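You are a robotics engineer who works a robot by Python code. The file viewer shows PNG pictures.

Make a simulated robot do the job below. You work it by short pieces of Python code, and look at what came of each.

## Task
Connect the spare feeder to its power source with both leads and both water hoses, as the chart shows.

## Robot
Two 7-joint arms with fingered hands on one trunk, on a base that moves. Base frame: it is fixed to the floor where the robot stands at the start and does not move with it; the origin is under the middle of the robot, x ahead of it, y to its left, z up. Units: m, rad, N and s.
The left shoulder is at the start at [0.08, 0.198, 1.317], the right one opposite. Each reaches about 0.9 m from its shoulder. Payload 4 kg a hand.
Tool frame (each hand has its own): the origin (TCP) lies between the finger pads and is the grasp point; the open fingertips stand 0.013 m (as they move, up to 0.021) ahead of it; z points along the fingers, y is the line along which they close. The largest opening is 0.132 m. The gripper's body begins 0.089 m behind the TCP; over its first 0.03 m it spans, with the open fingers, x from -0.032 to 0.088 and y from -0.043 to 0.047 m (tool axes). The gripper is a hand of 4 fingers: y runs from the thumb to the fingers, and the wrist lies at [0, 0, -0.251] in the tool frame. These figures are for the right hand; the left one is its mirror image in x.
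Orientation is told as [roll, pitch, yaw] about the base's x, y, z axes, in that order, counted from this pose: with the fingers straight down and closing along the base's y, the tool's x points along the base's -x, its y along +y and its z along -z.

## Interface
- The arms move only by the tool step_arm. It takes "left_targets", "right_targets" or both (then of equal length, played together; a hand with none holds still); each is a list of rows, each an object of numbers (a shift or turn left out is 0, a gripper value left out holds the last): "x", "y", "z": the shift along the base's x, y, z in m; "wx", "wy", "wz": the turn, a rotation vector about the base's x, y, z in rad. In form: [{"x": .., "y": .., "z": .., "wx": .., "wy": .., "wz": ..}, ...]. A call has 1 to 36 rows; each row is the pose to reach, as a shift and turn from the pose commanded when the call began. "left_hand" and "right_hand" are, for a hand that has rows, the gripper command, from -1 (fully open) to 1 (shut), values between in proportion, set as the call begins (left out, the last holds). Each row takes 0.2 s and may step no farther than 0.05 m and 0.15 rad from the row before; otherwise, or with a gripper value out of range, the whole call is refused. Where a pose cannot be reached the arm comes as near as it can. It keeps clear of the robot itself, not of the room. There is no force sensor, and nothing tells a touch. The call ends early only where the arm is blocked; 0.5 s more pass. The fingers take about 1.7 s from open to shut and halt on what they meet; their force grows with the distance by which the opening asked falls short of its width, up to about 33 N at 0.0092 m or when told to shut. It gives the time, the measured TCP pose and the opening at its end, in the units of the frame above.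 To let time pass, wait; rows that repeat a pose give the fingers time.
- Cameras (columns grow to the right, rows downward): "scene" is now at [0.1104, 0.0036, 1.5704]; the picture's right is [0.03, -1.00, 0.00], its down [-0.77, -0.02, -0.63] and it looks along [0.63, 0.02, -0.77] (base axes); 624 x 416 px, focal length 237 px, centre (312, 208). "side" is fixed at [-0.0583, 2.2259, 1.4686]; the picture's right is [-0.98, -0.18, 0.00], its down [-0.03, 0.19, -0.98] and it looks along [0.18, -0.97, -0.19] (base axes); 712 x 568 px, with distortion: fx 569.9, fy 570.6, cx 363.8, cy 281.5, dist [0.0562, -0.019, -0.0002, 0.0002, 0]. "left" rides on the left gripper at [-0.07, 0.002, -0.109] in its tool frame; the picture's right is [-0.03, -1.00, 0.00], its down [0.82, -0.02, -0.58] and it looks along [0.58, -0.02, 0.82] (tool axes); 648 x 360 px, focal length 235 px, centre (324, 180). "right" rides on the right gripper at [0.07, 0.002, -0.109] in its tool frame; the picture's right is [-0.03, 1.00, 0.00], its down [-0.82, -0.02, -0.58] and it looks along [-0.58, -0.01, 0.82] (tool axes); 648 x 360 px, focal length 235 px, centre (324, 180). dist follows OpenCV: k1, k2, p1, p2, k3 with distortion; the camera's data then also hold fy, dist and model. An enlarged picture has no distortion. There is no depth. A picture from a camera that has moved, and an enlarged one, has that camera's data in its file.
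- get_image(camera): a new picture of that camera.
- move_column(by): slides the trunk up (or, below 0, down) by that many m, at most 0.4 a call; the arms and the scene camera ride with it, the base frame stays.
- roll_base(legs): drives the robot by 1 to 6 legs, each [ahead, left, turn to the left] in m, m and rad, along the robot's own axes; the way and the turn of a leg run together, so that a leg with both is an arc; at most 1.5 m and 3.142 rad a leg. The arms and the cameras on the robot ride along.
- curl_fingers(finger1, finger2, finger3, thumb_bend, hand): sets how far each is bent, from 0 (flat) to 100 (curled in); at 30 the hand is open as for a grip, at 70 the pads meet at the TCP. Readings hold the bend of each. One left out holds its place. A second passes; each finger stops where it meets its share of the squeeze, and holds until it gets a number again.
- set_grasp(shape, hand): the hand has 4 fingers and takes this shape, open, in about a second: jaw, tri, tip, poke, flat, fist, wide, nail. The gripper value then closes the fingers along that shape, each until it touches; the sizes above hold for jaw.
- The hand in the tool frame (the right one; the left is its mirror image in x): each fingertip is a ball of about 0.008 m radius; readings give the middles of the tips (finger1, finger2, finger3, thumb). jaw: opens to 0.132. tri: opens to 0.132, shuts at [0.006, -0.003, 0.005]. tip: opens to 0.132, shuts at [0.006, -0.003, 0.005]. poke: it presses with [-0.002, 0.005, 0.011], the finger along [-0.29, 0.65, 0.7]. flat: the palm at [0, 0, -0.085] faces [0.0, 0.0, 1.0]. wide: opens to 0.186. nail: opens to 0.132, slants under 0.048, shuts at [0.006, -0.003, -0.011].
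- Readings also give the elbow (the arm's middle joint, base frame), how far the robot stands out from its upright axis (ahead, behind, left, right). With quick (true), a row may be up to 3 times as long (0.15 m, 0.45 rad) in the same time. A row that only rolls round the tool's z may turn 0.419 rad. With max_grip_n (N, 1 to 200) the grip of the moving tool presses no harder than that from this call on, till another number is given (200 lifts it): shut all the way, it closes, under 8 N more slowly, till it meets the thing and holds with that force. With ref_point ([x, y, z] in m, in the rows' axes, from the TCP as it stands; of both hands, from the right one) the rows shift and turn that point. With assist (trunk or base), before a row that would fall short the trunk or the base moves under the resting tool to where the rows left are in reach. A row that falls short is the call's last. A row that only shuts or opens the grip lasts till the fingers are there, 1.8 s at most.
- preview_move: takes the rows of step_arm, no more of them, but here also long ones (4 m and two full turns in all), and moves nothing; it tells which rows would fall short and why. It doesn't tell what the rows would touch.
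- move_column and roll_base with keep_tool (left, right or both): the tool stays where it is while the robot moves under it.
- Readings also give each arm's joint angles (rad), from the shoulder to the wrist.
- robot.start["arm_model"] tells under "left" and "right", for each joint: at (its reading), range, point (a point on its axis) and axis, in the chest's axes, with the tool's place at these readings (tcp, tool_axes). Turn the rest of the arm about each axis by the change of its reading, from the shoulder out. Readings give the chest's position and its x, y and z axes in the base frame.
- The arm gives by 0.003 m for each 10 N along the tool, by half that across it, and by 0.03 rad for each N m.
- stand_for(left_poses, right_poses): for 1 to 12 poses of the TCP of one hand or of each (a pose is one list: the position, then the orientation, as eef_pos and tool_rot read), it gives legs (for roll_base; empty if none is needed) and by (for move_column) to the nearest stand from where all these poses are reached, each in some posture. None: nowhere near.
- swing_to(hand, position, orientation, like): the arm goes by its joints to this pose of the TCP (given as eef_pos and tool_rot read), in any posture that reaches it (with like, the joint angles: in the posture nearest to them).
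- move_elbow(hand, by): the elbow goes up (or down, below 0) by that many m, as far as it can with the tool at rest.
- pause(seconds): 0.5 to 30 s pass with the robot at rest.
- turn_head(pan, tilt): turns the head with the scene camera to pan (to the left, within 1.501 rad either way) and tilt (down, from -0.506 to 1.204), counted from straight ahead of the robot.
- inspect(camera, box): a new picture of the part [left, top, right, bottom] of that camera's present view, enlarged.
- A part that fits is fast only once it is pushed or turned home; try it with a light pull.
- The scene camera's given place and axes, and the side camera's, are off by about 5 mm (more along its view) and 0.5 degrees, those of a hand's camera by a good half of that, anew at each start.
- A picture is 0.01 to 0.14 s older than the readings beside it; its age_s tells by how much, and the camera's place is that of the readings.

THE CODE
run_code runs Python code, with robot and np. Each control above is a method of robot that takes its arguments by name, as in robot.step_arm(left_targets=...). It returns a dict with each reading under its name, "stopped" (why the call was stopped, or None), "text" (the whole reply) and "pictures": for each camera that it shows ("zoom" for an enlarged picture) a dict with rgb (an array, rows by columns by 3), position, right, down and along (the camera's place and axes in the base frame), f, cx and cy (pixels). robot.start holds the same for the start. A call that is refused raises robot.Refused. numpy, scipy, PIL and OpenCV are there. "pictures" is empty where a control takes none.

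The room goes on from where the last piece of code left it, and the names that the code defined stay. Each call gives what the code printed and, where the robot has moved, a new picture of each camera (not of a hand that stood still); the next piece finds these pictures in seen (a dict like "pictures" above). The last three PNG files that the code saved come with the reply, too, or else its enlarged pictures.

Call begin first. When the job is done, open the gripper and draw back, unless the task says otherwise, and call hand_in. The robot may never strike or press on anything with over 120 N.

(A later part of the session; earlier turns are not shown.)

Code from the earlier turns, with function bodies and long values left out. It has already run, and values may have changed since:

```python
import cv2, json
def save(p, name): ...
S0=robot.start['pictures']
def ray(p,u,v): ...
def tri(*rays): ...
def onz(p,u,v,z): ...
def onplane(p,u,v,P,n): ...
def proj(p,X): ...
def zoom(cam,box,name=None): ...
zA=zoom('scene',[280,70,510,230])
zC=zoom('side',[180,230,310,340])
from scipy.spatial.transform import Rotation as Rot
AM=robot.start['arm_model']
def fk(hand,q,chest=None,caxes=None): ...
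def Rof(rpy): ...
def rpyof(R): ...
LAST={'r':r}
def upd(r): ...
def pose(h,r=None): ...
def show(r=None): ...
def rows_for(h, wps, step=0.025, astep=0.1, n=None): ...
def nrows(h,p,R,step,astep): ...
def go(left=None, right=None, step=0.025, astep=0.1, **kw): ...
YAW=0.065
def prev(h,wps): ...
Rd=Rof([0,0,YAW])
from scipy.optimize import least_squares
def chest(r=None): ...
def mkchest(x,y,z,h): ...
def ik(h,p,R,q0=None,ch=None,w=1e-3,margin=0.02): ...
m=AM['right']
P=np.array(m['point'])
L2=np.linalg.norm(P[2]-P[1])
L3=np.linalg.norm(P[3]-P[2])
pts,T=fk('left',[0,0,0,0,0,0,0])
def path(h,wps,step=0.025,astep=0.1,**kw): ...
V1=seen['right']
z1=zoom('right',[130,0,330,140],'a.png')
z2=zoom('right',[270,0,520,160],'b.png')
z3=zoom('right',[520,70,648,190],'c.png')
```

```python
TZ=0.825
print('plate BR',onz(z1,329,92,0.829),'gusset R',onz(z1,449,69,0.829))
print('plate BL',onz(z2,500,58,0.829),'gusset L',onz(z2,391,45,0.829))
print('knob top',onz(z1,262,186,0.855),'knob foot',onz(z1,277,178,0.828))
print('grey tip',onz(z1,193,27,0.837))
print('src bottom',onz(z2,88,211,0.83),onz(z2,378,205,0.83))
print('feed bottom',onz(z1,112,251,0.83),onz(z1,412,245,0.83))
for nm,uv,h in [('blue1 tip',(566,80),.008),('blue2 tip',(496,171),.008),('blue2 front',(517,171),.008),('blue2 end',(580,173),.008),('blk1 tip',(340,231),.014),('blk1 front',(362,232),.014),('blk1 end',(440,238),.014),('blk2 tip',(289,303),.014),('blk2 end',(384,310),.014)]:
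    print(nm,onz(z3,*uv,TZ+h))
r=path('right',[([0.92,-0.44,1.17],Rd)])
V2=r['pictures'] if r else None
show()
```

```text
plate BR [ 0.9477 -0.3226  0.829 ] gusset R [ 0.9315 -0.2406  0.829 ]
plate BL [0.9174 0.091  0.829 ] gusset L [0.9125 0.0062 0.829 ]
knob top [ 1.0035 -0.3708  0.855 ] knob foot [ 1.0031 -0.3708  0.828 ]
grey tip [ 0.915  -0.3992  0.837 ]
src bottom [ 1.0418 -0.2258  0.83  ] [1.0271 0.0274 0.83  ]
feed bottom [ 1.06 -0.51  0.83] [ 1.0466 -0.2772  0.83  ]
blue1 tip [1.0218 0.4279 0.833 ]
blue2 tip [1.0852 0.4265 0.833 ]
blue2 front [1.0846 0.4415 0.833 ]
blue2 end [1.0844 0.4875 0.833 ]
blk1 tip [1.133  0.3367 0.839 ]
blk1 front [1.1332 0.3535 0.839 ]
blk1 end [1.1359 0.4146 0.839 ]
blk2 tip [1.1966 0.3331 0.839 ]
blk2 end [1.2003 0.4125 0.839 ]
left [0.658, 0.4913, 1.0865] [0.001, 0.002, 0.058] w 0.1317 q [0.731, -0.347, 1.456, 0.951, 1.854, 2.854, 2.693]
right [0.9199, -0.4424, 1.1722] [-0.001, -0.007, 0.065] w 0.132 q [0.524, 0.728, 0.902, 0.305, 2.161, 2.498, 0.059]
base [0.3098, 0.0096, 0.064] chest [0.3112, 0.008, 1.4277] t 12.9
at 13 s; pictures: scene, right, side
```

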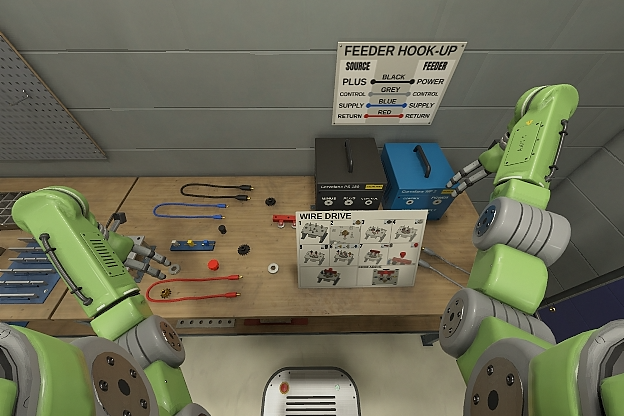

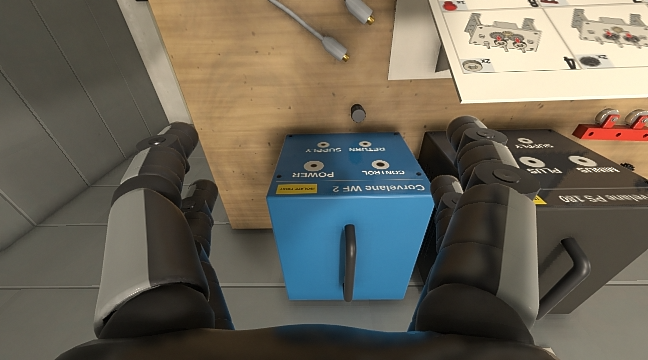

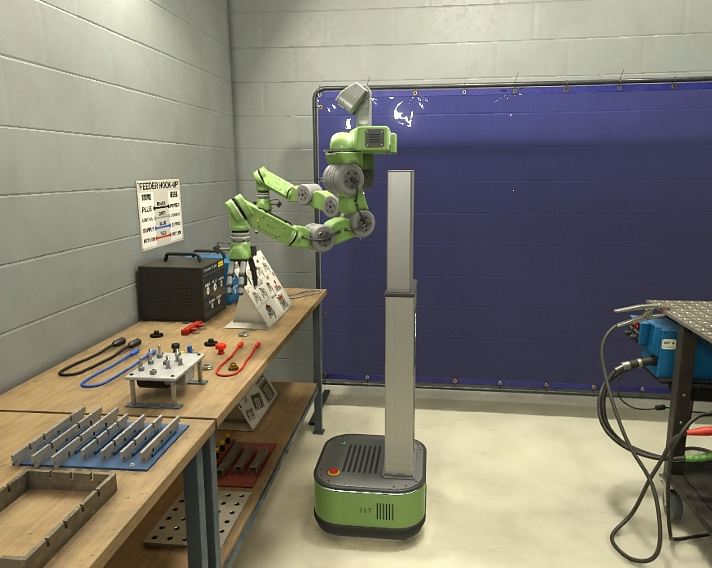

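```python
V2=seen['right']
z4=zoom('right',[260,95,440,195],'a.png')
z5=zoom('right',[270,0,470,111],'b.png')
z6=zoom('right',[450,80,648,190],'c.png')
```

```text
at 13 s; pictures: a.png, b.png, c.png
```

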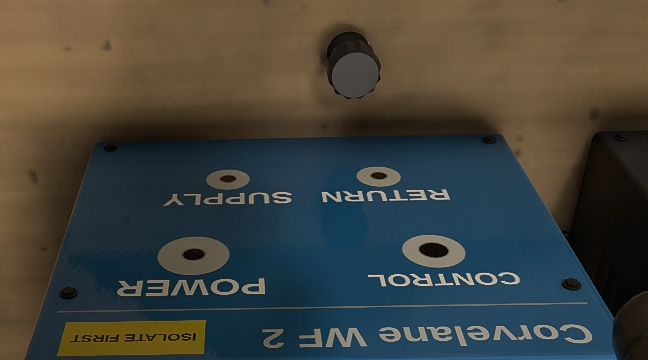

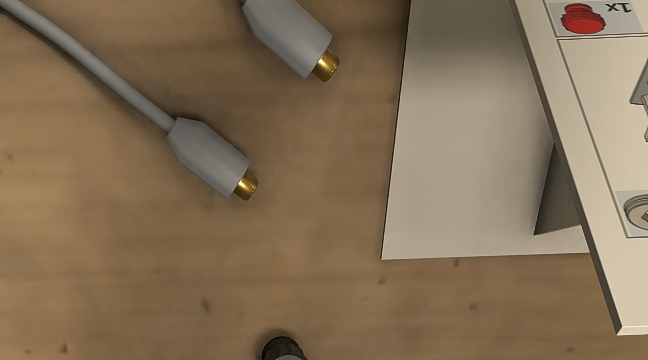

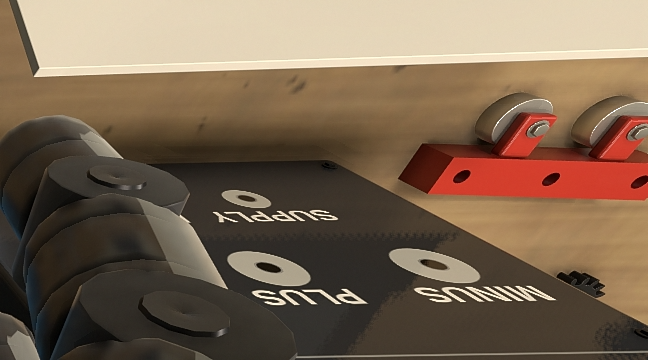

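```python
print('F supply',tri(ray(z1,175,269),ray(z4,228,179)))
print('F return',tri(ray(z1,286,266),ray(z4,378.5,176)))
print('F power',tri(ray(z1,86,308),ray(z4,193.5,254.5)))
print('F control',tri(ray(z1,263,303),ray(z4,433.5,250)))
print('S supply',tri(ray(z2,287.5,223),ray(z6,246,199)))
print('S plus',tri(ray(z2,250,256),ray(z6,269,268)))
print('S minus',tri(ray(z2,366.5,254),ray(z6,434,264)))
print('plate BR',tri(ray(z1,329,92),ray(z5,382,260)))
print('knob top',tri(ray(z1,261,187),ray(z4,354,74)))
print('gusset',tri(ray(z1,447,69),ray(z5,533,235)))
print('card TR',tri(ray(zC,434,104),ray(z6,36,72),ray(zA,346,150)), onz(z6,35,76,1.087),onz(z6,647,57,1.087))
for nm,uv in [('g1 tip',(251,192)),('g1 front',(238,180)),('g1 end',(172,126)),('g2 tip',(330,72)),('g2 front',(318,59))]:
    print(nm,onz(z5,*uv,TZ+0.013))
```

```text
F supply (array([ 1.0582, -0.4384,  0.8741]), [0.0008, 0.0008])
F return (array([ 1.0532, -0.3586,  0.8739]), [0.0008, 0.0008])
F power (array([ 1.0594, -0.4539,  0.9486]), [0.0007, 0.0007])
F control (array([ 1.052 , -0.3441,  0.9491]), [0.0007, 0.0007])
S supply (array([ 1.0327, -0.0605,  0.8775]), [0.0005, 0.0005])
S plus (array([ 1.0351, -0.1004,  0.9522]), [0.0005, 0.0005])
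S minus (array([ 1.0299, -0.0208,  0.9524]), [0.0001, 0.0001])
plate BR (array([ 0.9486, -0.3247,  0.8231]), [0.0005, 0.0005])
knob top (array([ 1.0065, -0.3745,  0.8497]), [0.0013, 0.0013])
gusset (array([ 0.9323, -0.2432,  0.822 ]), [0.0005, 0.0005])
card TR (array([ 0.9055, -0.3292,  1.0869]), [0.0053, 0.0026, 0.0055]) [ 0.9077 -0.3316  1.087 ] [ 0.8969 -0.1839  1.087 ]
g1 tip [ 0.9156 -0.4036  0.838 ]
g1 front [ 0.9103 -0.4109  0.838 ]
g1 end [ 0.8877 -0.4459  0.838 ]
g2 tip [ 0.8623 -0.3708  0.838 ]
g2 front [ 0.8574 -0.3773  0.838 ]
at 13 s; pictures: none, as the robot has not moved
```

```python
YAW=0.066
U=np.array([np.cos(YAW),np.sin(YAW),0]);V=np.array([-np.sin(YAW),np.cos(YAW),0]);Z=np.array([0,0,1.])
O=np.array([1.0351,-0.1004,0])
def W(u,v,z): return O+u*U+v*V+z*Z
def Tb(p): d=np.array(p)-O; return np.array([d@U,d@V,d[2]])
def grip(h,val,n=1,**kw):
    return upd(robot.step_arm(**{h+'_targets':[{}]*n,h+'_hand':val},**kw))
for g in (-0.5,0,0.3,0.5,0.65,0.75,0.9):
    r=grip('right',g)
    print(g,r['right_gripper_width'],r['right_bend'],r['right_fingertips'])
r=grip('right',0.75)
zoom('side',[215,150,305,240],'a.png');
```

```text
-0.5 0.0958 [41.0, 41.0, 41.0, 41.0] [[0.0183, 0.0569, 0.0051], [-0.0179, 0.0561, 0.0051], [-0.0183, -0.0556, 0.0055], [0.0187, -0.0573, 0.0055]]
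0 0.0652 [50.0, 50.0, 50.0, 50.0] [[0.0174, 0.0406, 0.0053], [-0.0181, 0.0401, 0.0057], [-0.0179, -0.0393, 0.0062], [0.0183, -0.0414, 0.005]]
0.3 0.045 [56.0, 56.0, 56.0, 56.0] [[0.0183, 0.0304, 0.006], [-0.0178, 0.0304, 0.0065], [-0.0178, -0.031, 0.0061], [0.0177, -0.0321, 0.0051]]
0.5 0.0323 [60.0, 60.0, 60.0, 61.0] [[0.0178, 0.0238, 0.0048], [-0.0182, 0.0237, 0.0051], [-0.0188, -0.0234, 0.0048], [0.0174, -0.0237, 0.0047]]
0.65 0.0233 [65.0, 65.0, 65.0, 63.0] [[0.0184, 0.0168, 0.0039], [-0.0178, 0.0172, 0.004], [-0.0184, -0.0169, 0.0041], [0.0176, -0.0176, 0.0049]]
0.75 0.0158 [68.0, 68.0, 68.0, 65.0] [[0.0181, 0.0117, 0.0044], [-0.0176, 0.0121, 0.0038], [-0.018, -0.0118, 0.0042], [0.0183, -0.0138, 0.0041]]
0.9 0.0057 [71.0, 71.0, 71.0, 68.0] [[0.0183, 0.0071, 0.0037], [-0.0181, 0.007, 0.004], [-0.0181, -0.0072, 0.0044], [0.0174, -0.0083, 0.0037]]
at 21 s; pictures: scene, right, side, a.png
```

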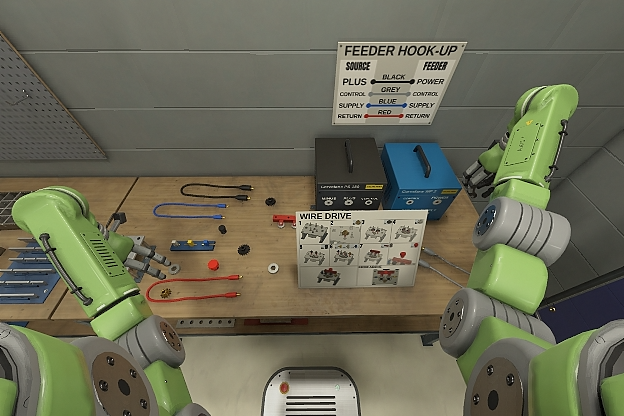

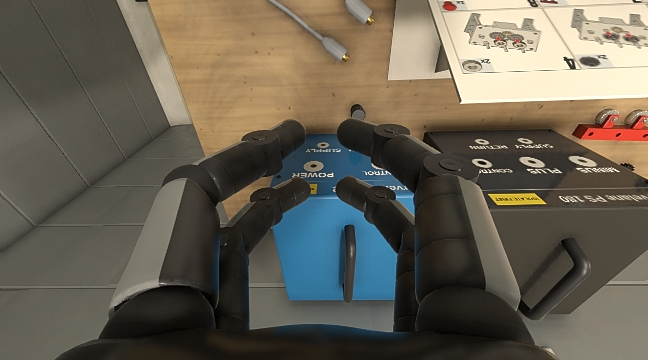

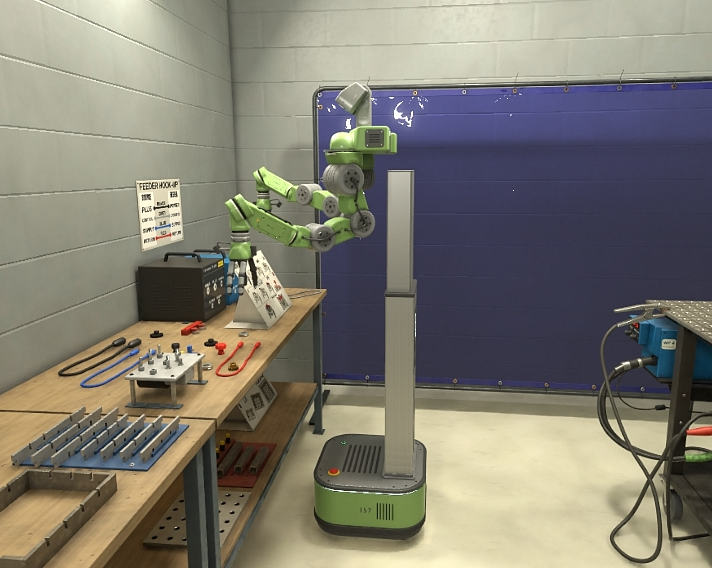

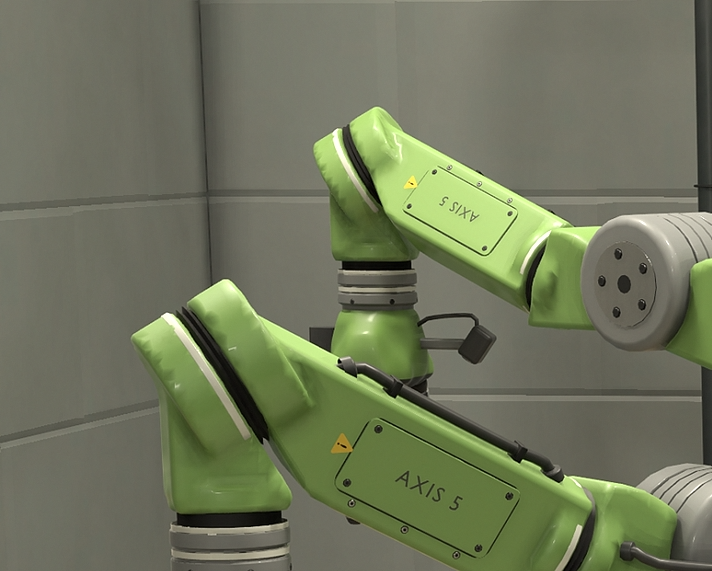

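```python
p,R=pose('left')
p=p+np.array([0.02,0,-0.03])
for yw in (-1.3,np.radians(-157.5)):
    r=path('left',[(p,Rof([0,0,yw]))],astep=0.14,left_hand=0.6)
show()
c=proj(S0['side'],p+[0,0,0.11])
zP=zoom('side',[c[0]-60,c[1]-48,c[0]+60,c[1]+48],'a.png')
p,R=pose('left')
im=np.array(zP['rgb']).copy()
for x in (-0.088,-0.035,0,0.035):
    a=proj(zP,p+R@[x,0,0.013]);b=proj(zP,p+R@[x,0,-0.25]); cv2.line(im,tuple(int(t) for t in a),tuple(int(t) for t in b),(255,0,0),1)
for z in (0,-0.089,-0.119):
    a=proj(zP,p+R@[-0.1,0,z]);b=proj(zP,p+R@[0.1,0,z]); cv2.line(im,tuple(int(t) for t in a),tuple(int(t) for t in b),(255,0,0),1)
save(im,'a.png')
```

```text
left [0.6766, 0.4908, 1.0563] [-0.007, 0.0, -2.748] w 0.0259 q [0.695, -0.387, 1.606, 0.682, 2.201, 2.436, 0.271]
right [0.9212, -0.4422, 1.1746] [-0.001, -0.007, 0.065] w 0.0158 q [0.524, 0.742, 0.929, 0.262, 2.169, 2.489, 0.068]
base [0.3098, 0.0096, 0.064] chest [0.3133, 0.0081, 1.4231] t 27.8
at 28 s; pictures: scene, left, side, a.png
```

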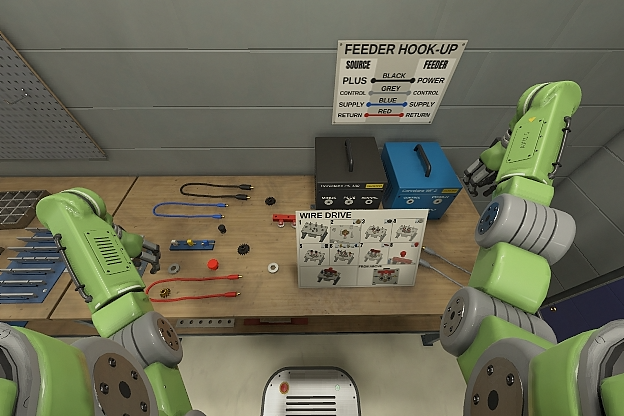

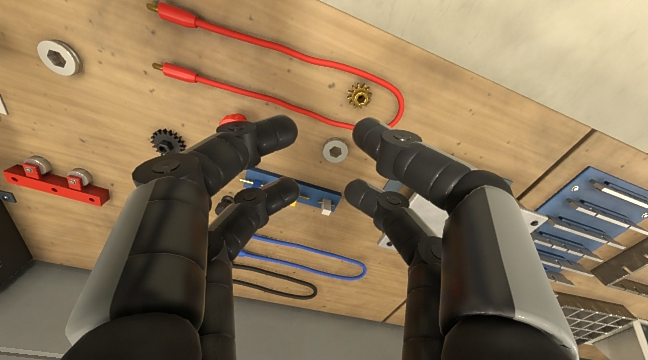

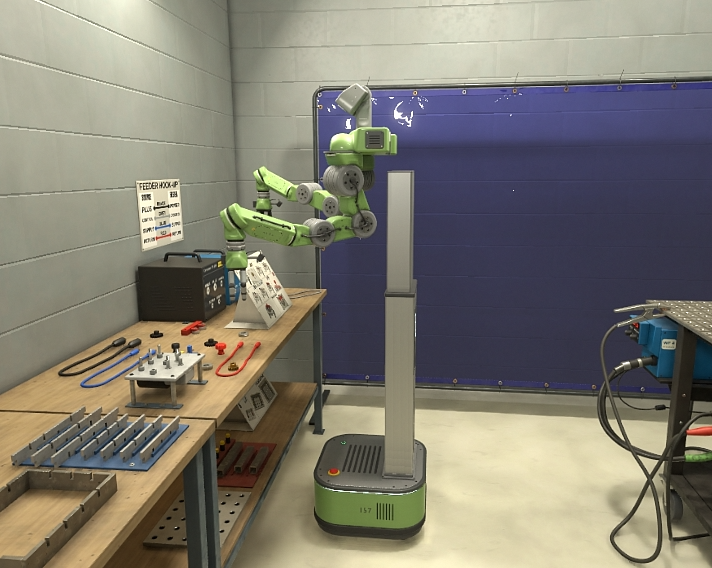

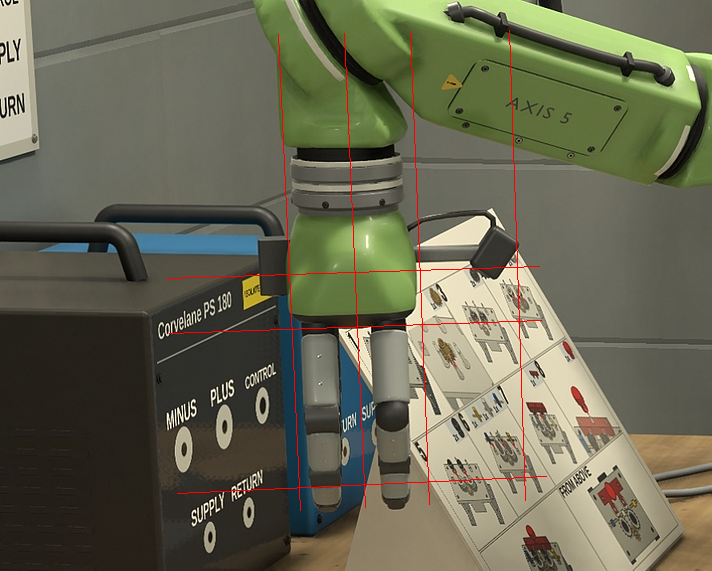

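```python
def Rt(yaw,tilt=0,roll=0):
    # yaw relative to the bench normal; tilt: fingers toward +u; roll: fingers toward +v
    return Rot.from_rotvec(U*roll).as_matrix()@Rot.from_rotvec(-V*tilt).as_matrix()@Rof([0,0,YAW+yaw])
r=path('right',[(W(-0.135,-0.15,1.16),Rt(-np.pi/2,0.1)),(W(-0.148,-0.10,1.125),Rt(-np.pi/2,0.0))],astep=0.12,right_hand=0.1)
show()
```

```text
left [0.675, 0.4923, 1.0535] [-0.005, -0.002, -2.747] w 0.0259 q [0.695, -0.386, 1.555, 0.717, 2.218, 2.412, 0.288]
right [0.8896, -0.2056, 1.1193] [0.0, 0.002, -1.507] w 0.0585 q [0.108, 0.134, 1.309, 0.55, 2.047, 2.639, 1.932]
base [0.3098, 0.0096, 0.064] chest [0.3122, 0.0118, 1.4326] t 31.7
at 32 s; pictures: scene, right, left, side
```

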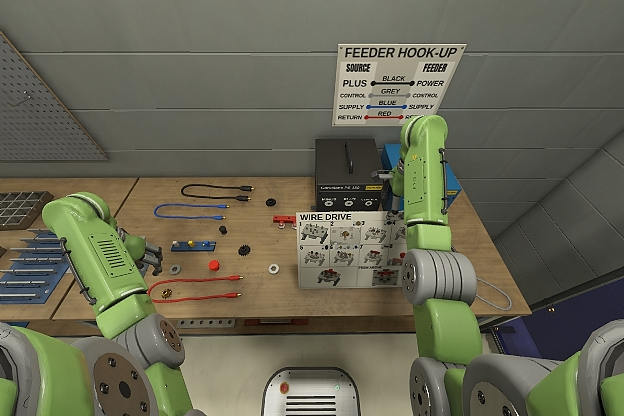

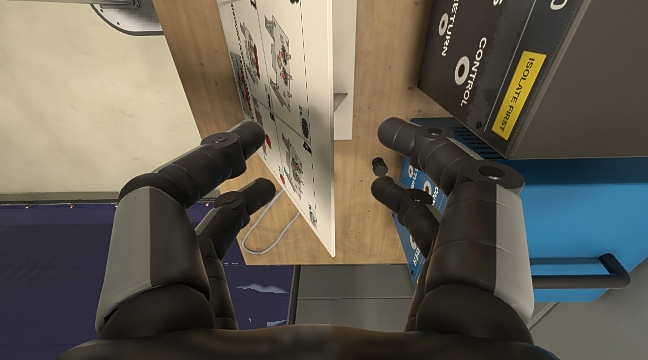

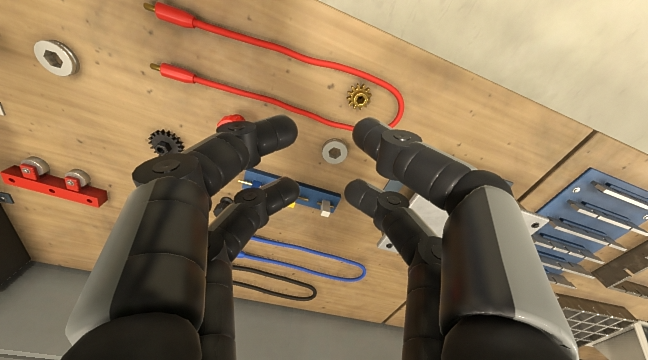

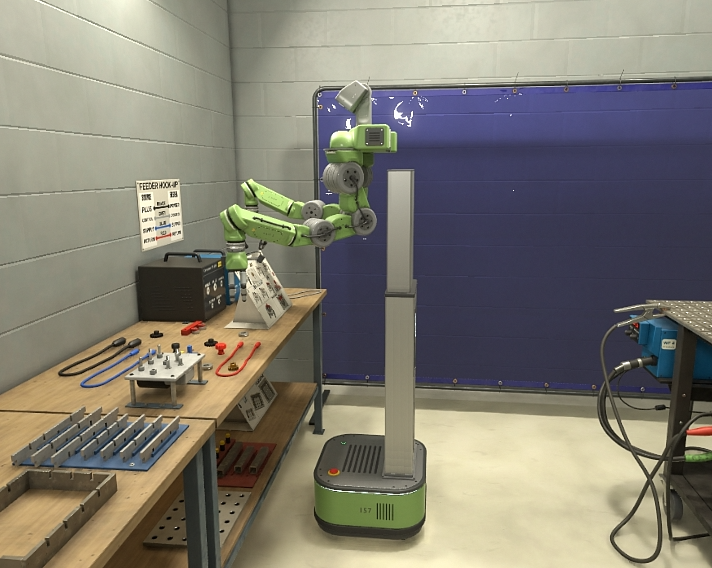

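```python
r=upd(robot.pause(seconds=1.0)); show(); print(W(-0.148,-0.10,1.125))
z7=zoom('right',[270,200,390,267],'a.png')
```

```text
left [0.6762, 0.4913, 1.0559] [-0.005, -0.002, -2.747] w 0.0259 q [0.695, -0.386, 1.562, 0.716, 2.213, 2.419, 0.283]
right [0.8892, -0.2056, 1.1231] [0.0, 0.004, -1.506] w 0.0585 q [0.11, 0.138, 1.316, 0.541, 2.044, 2.648, 1.925]
base [0.3098, 0.0096, 0.064] chest [0.3124, 0.0091, 1.4328] t 32.7
[ 0.894  -0.2099  1.125 ]
at 33 s; pictures: scene, side, a.png
```

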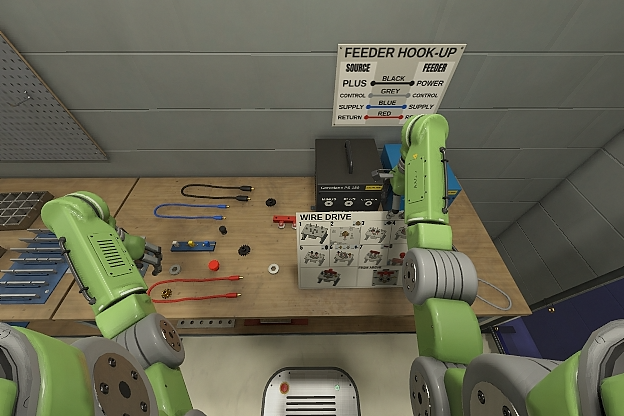

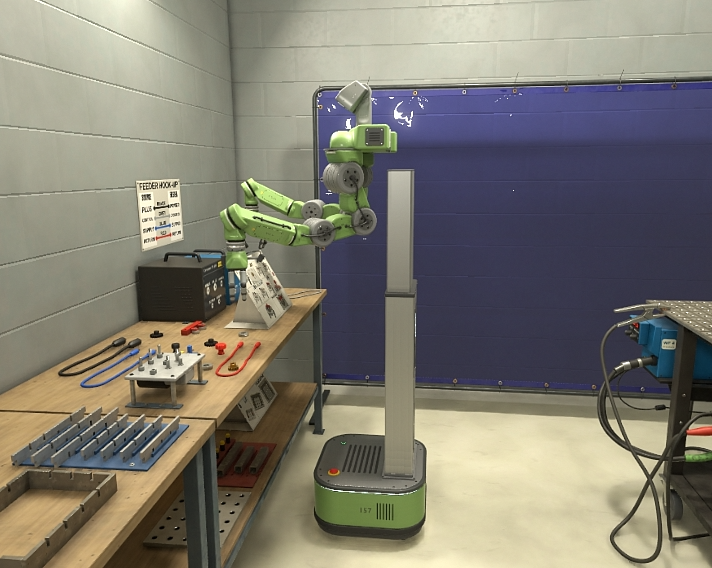

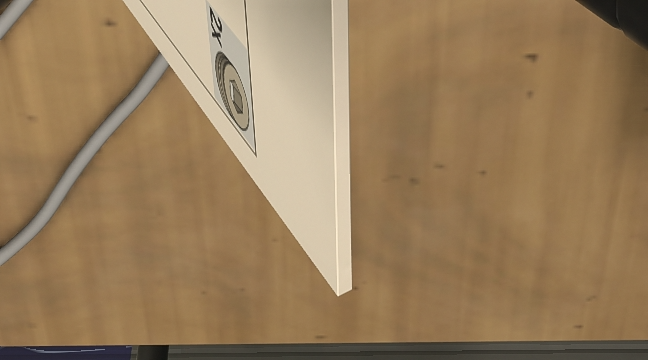

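```python
X,e=tri(ray(z7,352,290),ray(z6,34,77)); print(X,e,Tb(X))
X2,e=tri(ray(z7,338,296),ray(z6,39,68)); print(X2,e,Tb(X2))
def settle(t=0.6): return upd(robot.pause(seconds=t))
def goto(h,p,R=None,step=0.02,astep=0.1,tol=0.001,it=2,**kw):
    r=go(**{h:(p,R)},step=step,astep=astep,**kw)
    for i in range(it):
        if r.get('stopped'): break
        r=settle(0.5); q,_=pose(h)
        if np.linalg.norm(q-p)<tol: break
        r=go(**{h:(p,R)},step=step,astep=astep)
    return r
uc=Tb(X2)[0]; zc=X2[2]
r=goto('right',W(uc-0.005,-0.10,zc+0.02),Rt(-np.pi/2))
r=goto('right',W(uc-0.005,-0.10,zc-0.007),Rt(-np.pi/2),step=0.01)
print(Tb(pose('right')[0]))
b0=zoom('side',[220,240,310,330],'a.png')
r=grip('right',1.0,max_grip_n=6); r=settle(1.0)
print(r['right_gripper_width'],r['right_fingertips'],Tb(pose('right')[0]))
```

```text
[ 0.9082 -0.3295  1.083 ] [0.0009, 0.0009] [-0.1417 -0.2202  1.083 ]
[ 0.9056 -0.3298  1.0842] [0.0009, 0.0009] [-0.1444 -0.2203  1.0842]
right off by [ 0.0024 -0.0008 -0.0016] 0.005
[-0.1502 -0.0996  1.0785]
0.0039 [[0.0181, 0.0076, 0.0057], [-0.0184, 0.0076, 0.0054], [-0.0178, -0.0092, 0.0048], [0.0181, -0.0085, 0.0039]] [-0.1499 -0.0992  1.078 ]
at 43 s; pictures: scene, right, side, a.png
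```

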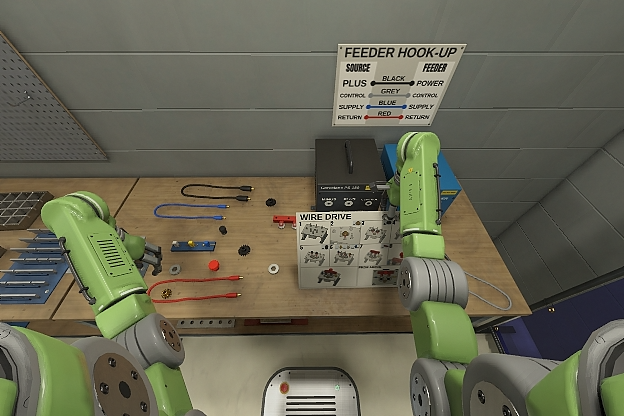

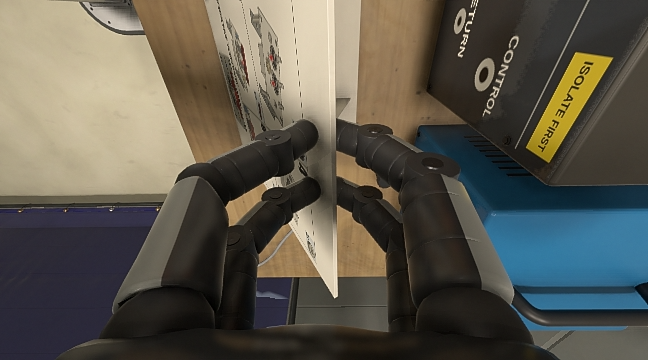

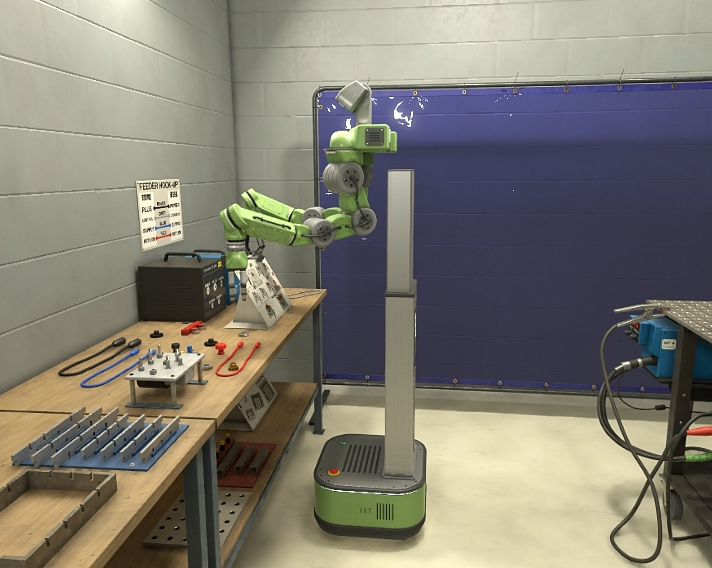

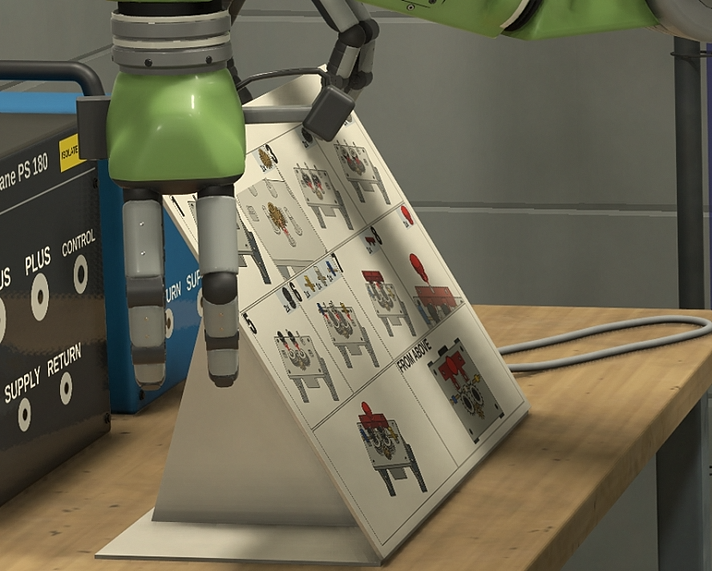

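```python
b0=zoom('side',[220,240,310,330]); h0=zoom('right',[270,200,400,310])
r=upd(robot.step_arm(right_targets=[dict(z=0.002,x=-0.001),dict(z=0.004,x=-0.002),dict(z=0.006,x=-0.003)])); r=settle(0.8)
print(r['right_gripper_width'],r['right_fingertips'],Tb(pose('right')[0]))
b1=zoom('side',[220,240,310,330]); h1=zoom('right',[270,200,400,310])
save(np.hstack([b0['rgb'],b1['rgb']]),'a.png'); save(np.hstack([h0['rgb'],h1['rgb']]),'b.png')
save(np.clip(128+2*(b1['rgb'].astype(int)-b0['rgb'].astype(int)),0,255),'c.png')
```

```text
0.0035 [[0.0181, 0.0076, 0.0057], [-0.0184, 0.0076, 0.0054], [-0.0178, -0.0086, 0.0046], [0.0181, -0.0085, 0.0039]] [-0.1533 -0.0988  1.0827]
at 45 s; pictures: scene, right, side, a.png, b.png, c.png
```

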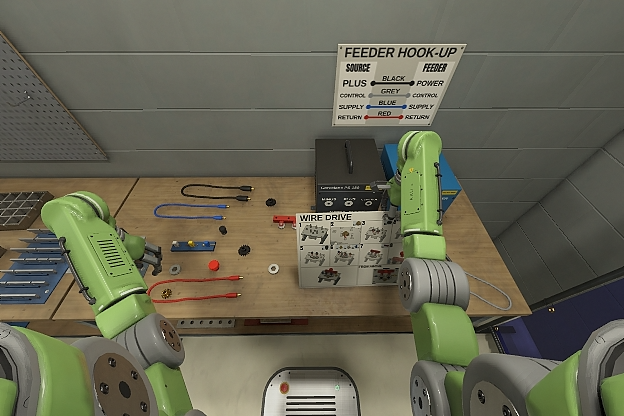

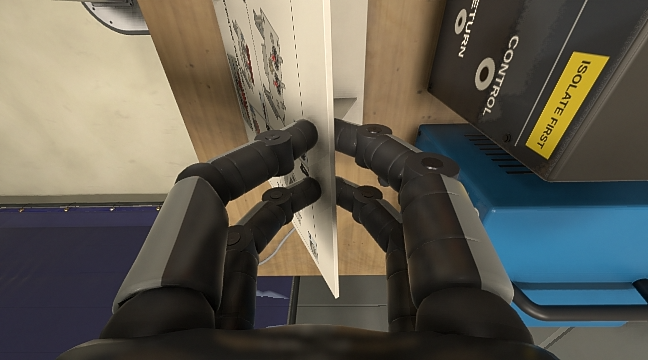

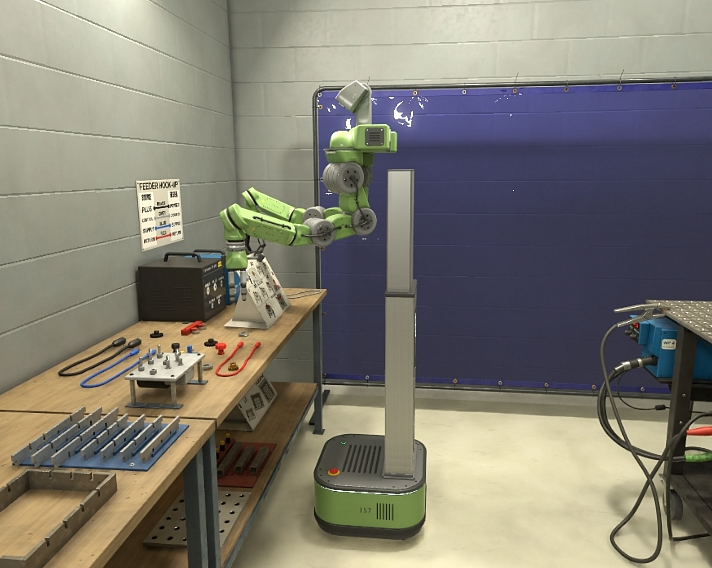

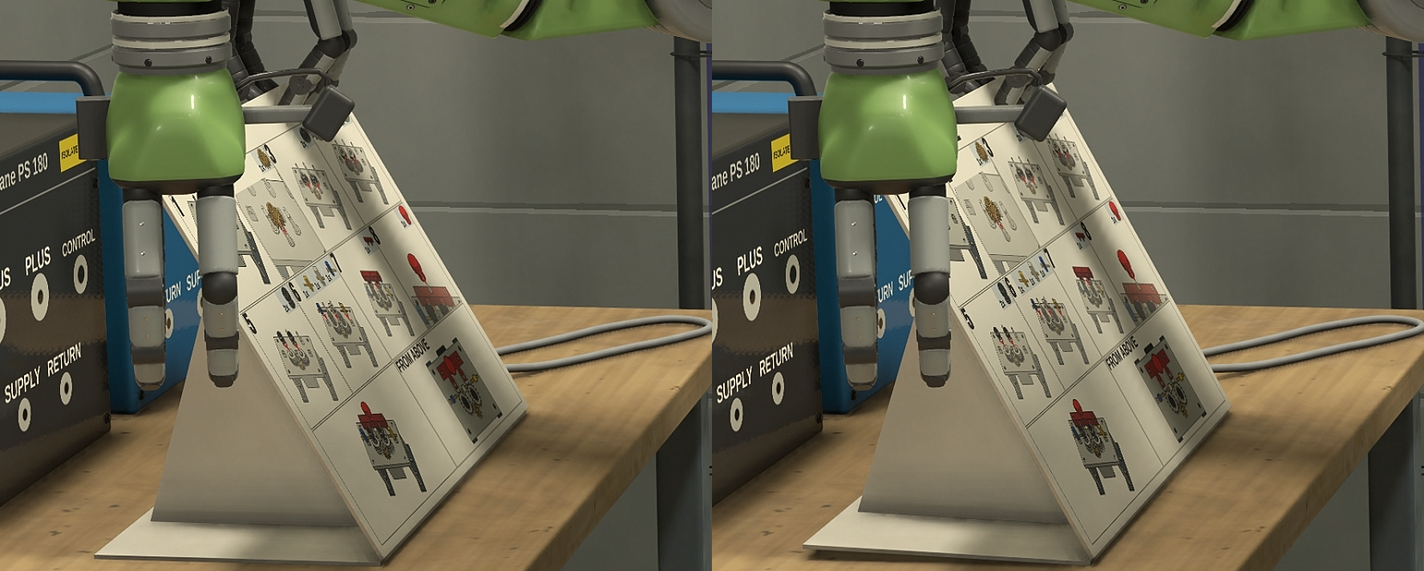

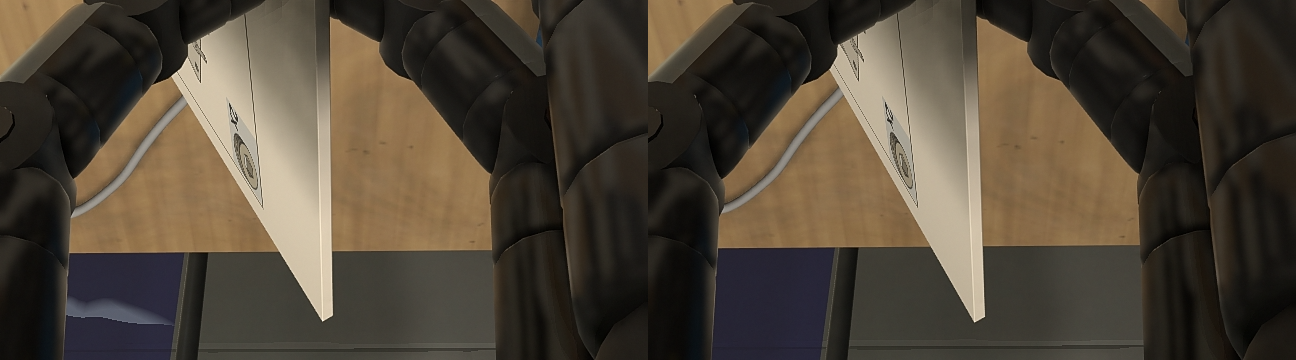

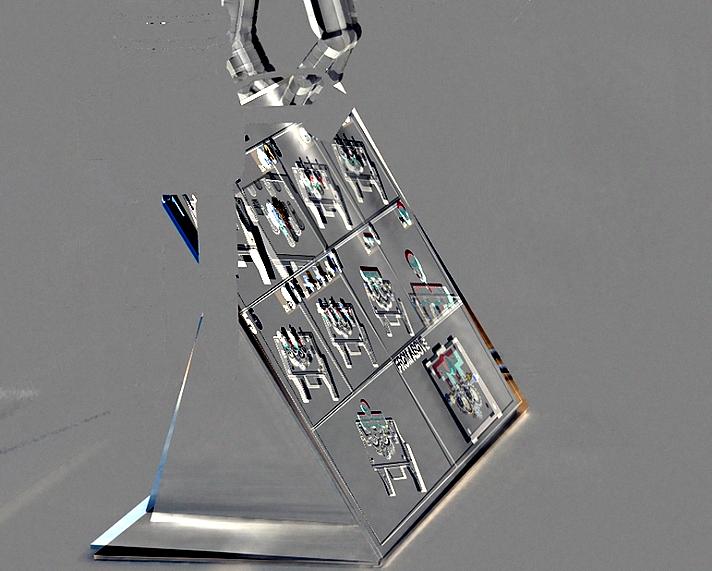

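```python
r=upd(robot.step_arm(right_targets=[dict(z=-0.002,x=0.001),dict(z=-0.004,x=0.002),dict(z=-0.006,x=0.003)])); r=settle(0.5)
r=grip('right',0.3); r=settle(0.5)
r=go(right=(W(-0.149,-0.10,1.115),Rt(-np.pi/2)),step=0.015)
r=go(right=(W(-0.149,-0.012,1.115),Rt(-np.pi/2)),step=0.02)
r=upd(robot.roll_base(legs=[[-0.11,0,0]],keep_tool='right')); r=settle(1.0)
show(); print(Tb(pose('right')[0]))
```

```text
right off by [-0.0025 -0.0009  0.0019] 0.001
left [0.5707, 0.4843, 1.055] [-0.005, -0.002, -2.749] w 0.0259 q [0.696, -0.387, 1.564, 0.716, 2.213, 2.419, 0.283]
right [0.8884, -0.125, 1.115] [-0.001, 0.001, -1.507] w 0.0465 q [-0.049, 0.789, 0.613, 0.44, 2.283, 2.328, 2.325]
base [0.2036, 0.0044, 0.059] chest [0.2062, 0.004, 1.4323] t 55.4
[-0.148  -0.0149  1.115 ]
at 55 s; pictures: scene, right, left, side
```

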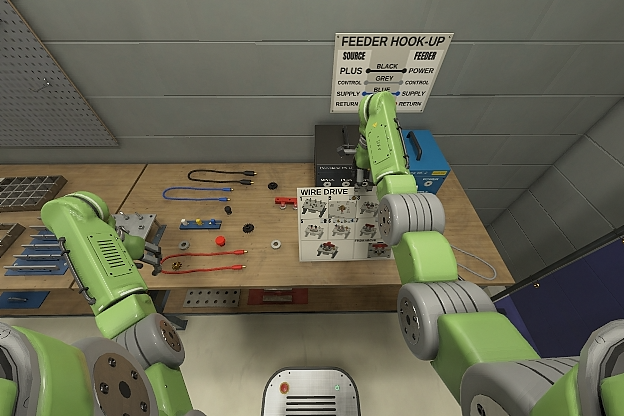

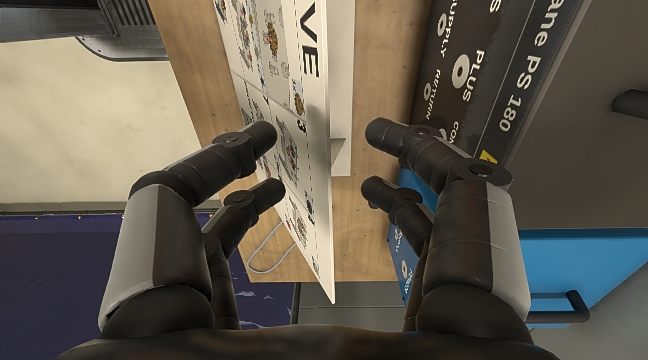

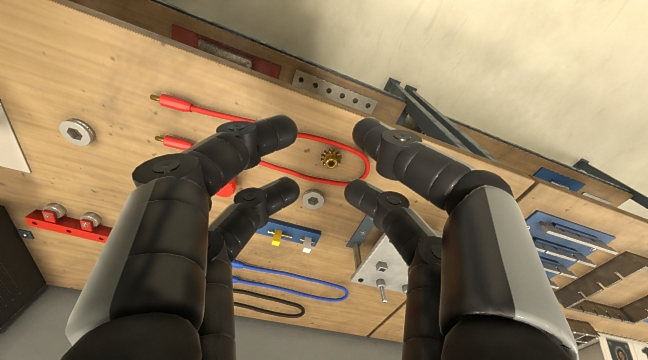

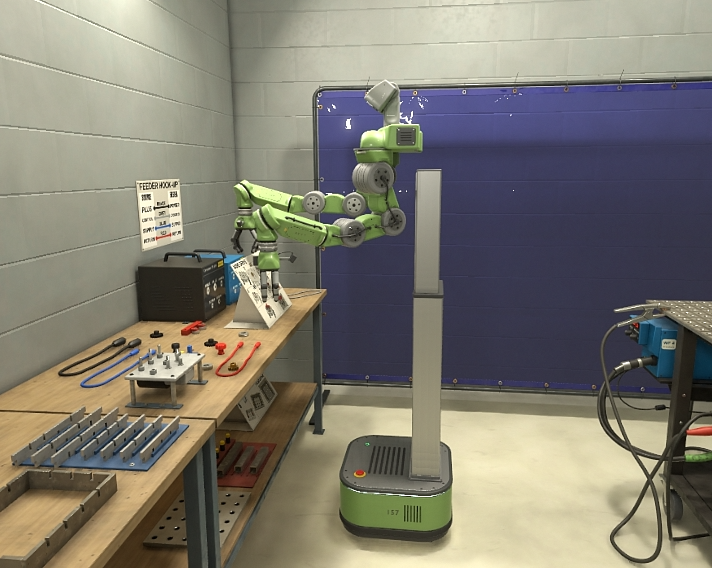

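```python
Rc=Rt(-np.pi/2)
r=goto('right',W(-0.152,-0.012,1.073),Rc,step=0.012)
r=grip('right',1.0,max_grip_n=10); r=settle(0.8)
print(r['right_gripper_width'],Tb(pose('right')[0]))
Fu,Fz=-0.298,0.822
t0=Tb(pose('right')[0]); rad=np.hypot(t0[0]-Fu,t0[2]-0.005-Fz); a0=np.arctan2(t0[2]-0.005-Fz,t0[0]-Fu); print(rad,np.degrees(a0))
def arcp(a,du=0,dv=0,dz=0): return W(Fu+du+rad*np.cos(a),t0[1]+dv,Fz+0.005+dz+rad*np.sin(a))
a1=np.radians(76)
wps=[(arcp(a,dz=0.002),Rc) for a in np.linspace(a0,a1,9)[1:]]+[(arcp(a1,dz=0.015),Rc)]
r=path('right',wps,step=0.007); r=settle(1.0)
print(r['right_gripper_width'],Tb(pose('right')[0]))
zoom('side',[200,230,330,345],'a.png');
```

```text
right off by [-0.0016  0.0009  0.0026] 0.003
0.0042 [-0.1534 -0.0123  1.0732]
0.2855002183691887 59.581032347787044
0.0032 [-0.227  -0.0119  1.1172]
at 68 s; pictures: scene, right, side, a.png
```

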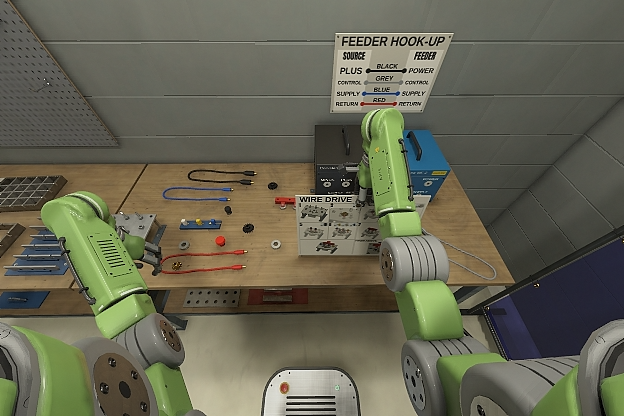

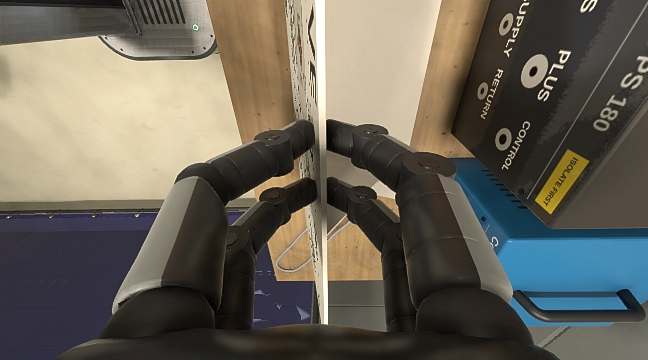

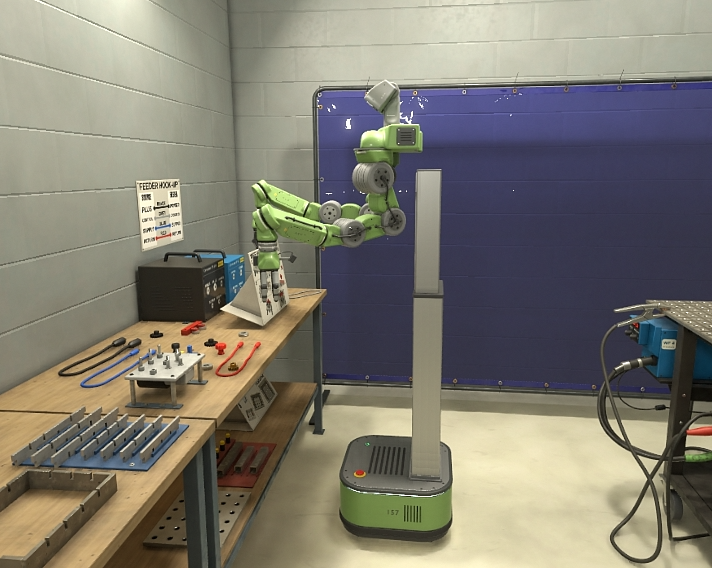

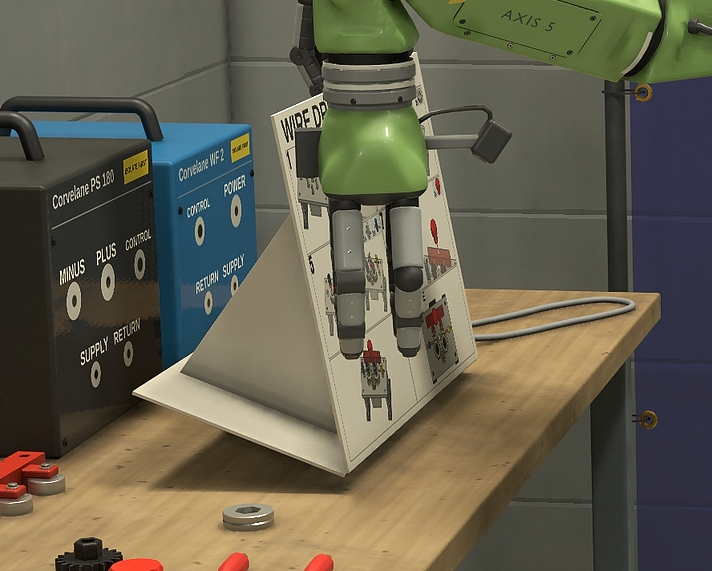

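```python
zz=zoom('side',[200,230,330,345])
ref=Tb(onplane(zC,481,515,W(0,0.198,0),V)); now=Tb(onplane(zz,346,476,W(0,0.198,0),V))
refT=Tb(onplane(zC,281,180,W(0,0.198,0),V)); nowT=Tb(onplane(zz,272,115,W(0,0.198,0),V))
print(ref,now,now-ref,refT,nowT)
d=now-ref
t1=Tb(pose('right')[0])
du=-0.07-d[0]
r=go(right=(W(t1[0]+du,t1[1]+0.015,t1[2]),Rc),step=0.006); r=settle(1.0)
print(Tb(pose('right')[0]))
zz=zoom('side',[200,230,330,345],'a.png')
```

```text
[-0.2977  0.198   0.8262] [-0.2722  0.198   0.8397] [ 0.0255 -0.      0.0135] [-0.147   0.198   1.0909] [-0.2214  0.198   1.1391]
[-0.3237  0.0031  1.1173]
at 73 s; pictures: scene, right, side, a.png
```

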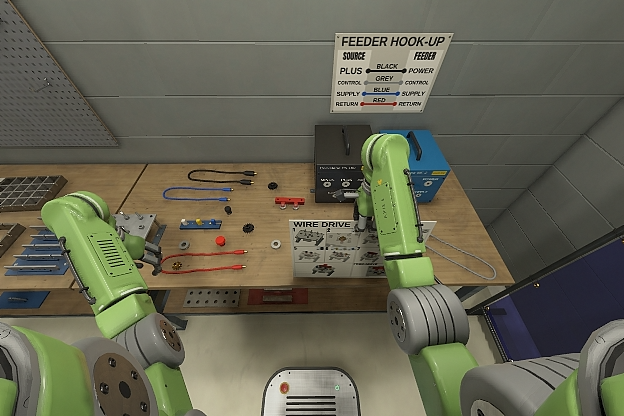

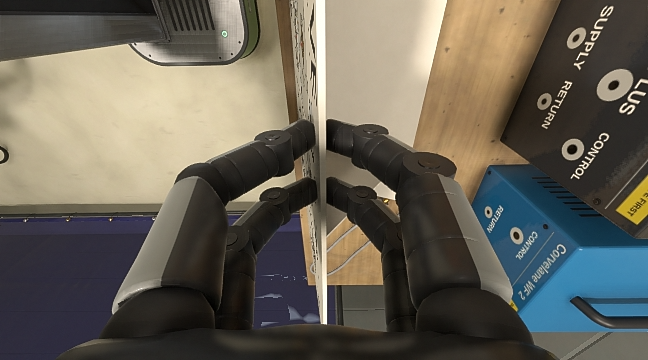

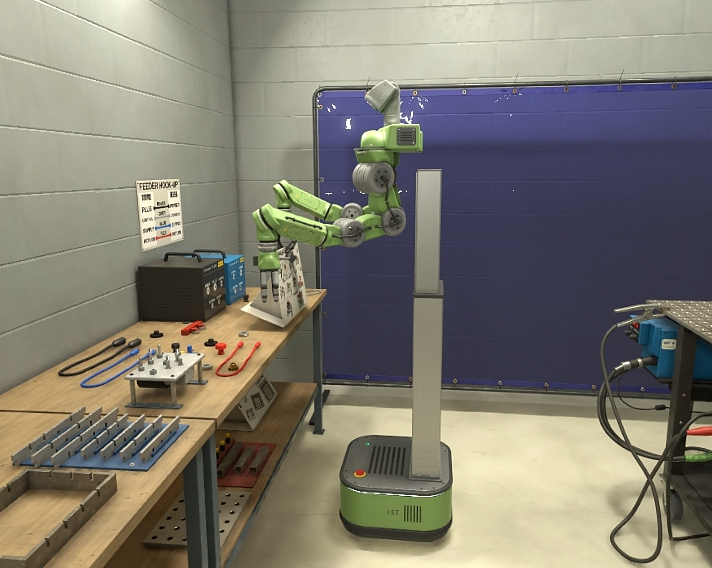

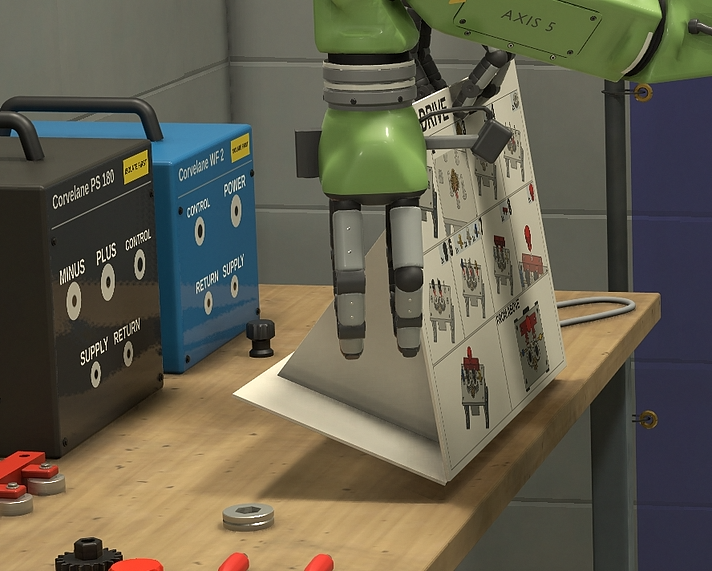

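```python
t1=Tb(pose('right')[0])
Fu2=-0.368
a2=np.arccos((t1[0]-Fu2)/rad); print(np.degrees(a2))
def arc2(a,dz=0): return W(Fu2+rad*np.cos(a),t1[1],Fz+0.005+dz+rad*np.sin(a))
wps=[(arc2(a2,-0.001),Rc)]+[(arc2(a,-0.001),Rc) for a in np.linspace(a2,a0,11)[1:-1]]+[(arc2(a0,0.0),Rc)]
r=path('right',wps,step=0.006); r=settle(0.8)
print(Tb(pose('right')[0]),r['right_gripper_width'])
zz=zoom('side',[200,230,330,345],'a.png')
```

```text
81.07422137946291
[-0.2217  0.0037  1.0781] 0.0038
at 78 s; pictures: scene, right, side, a.png
```

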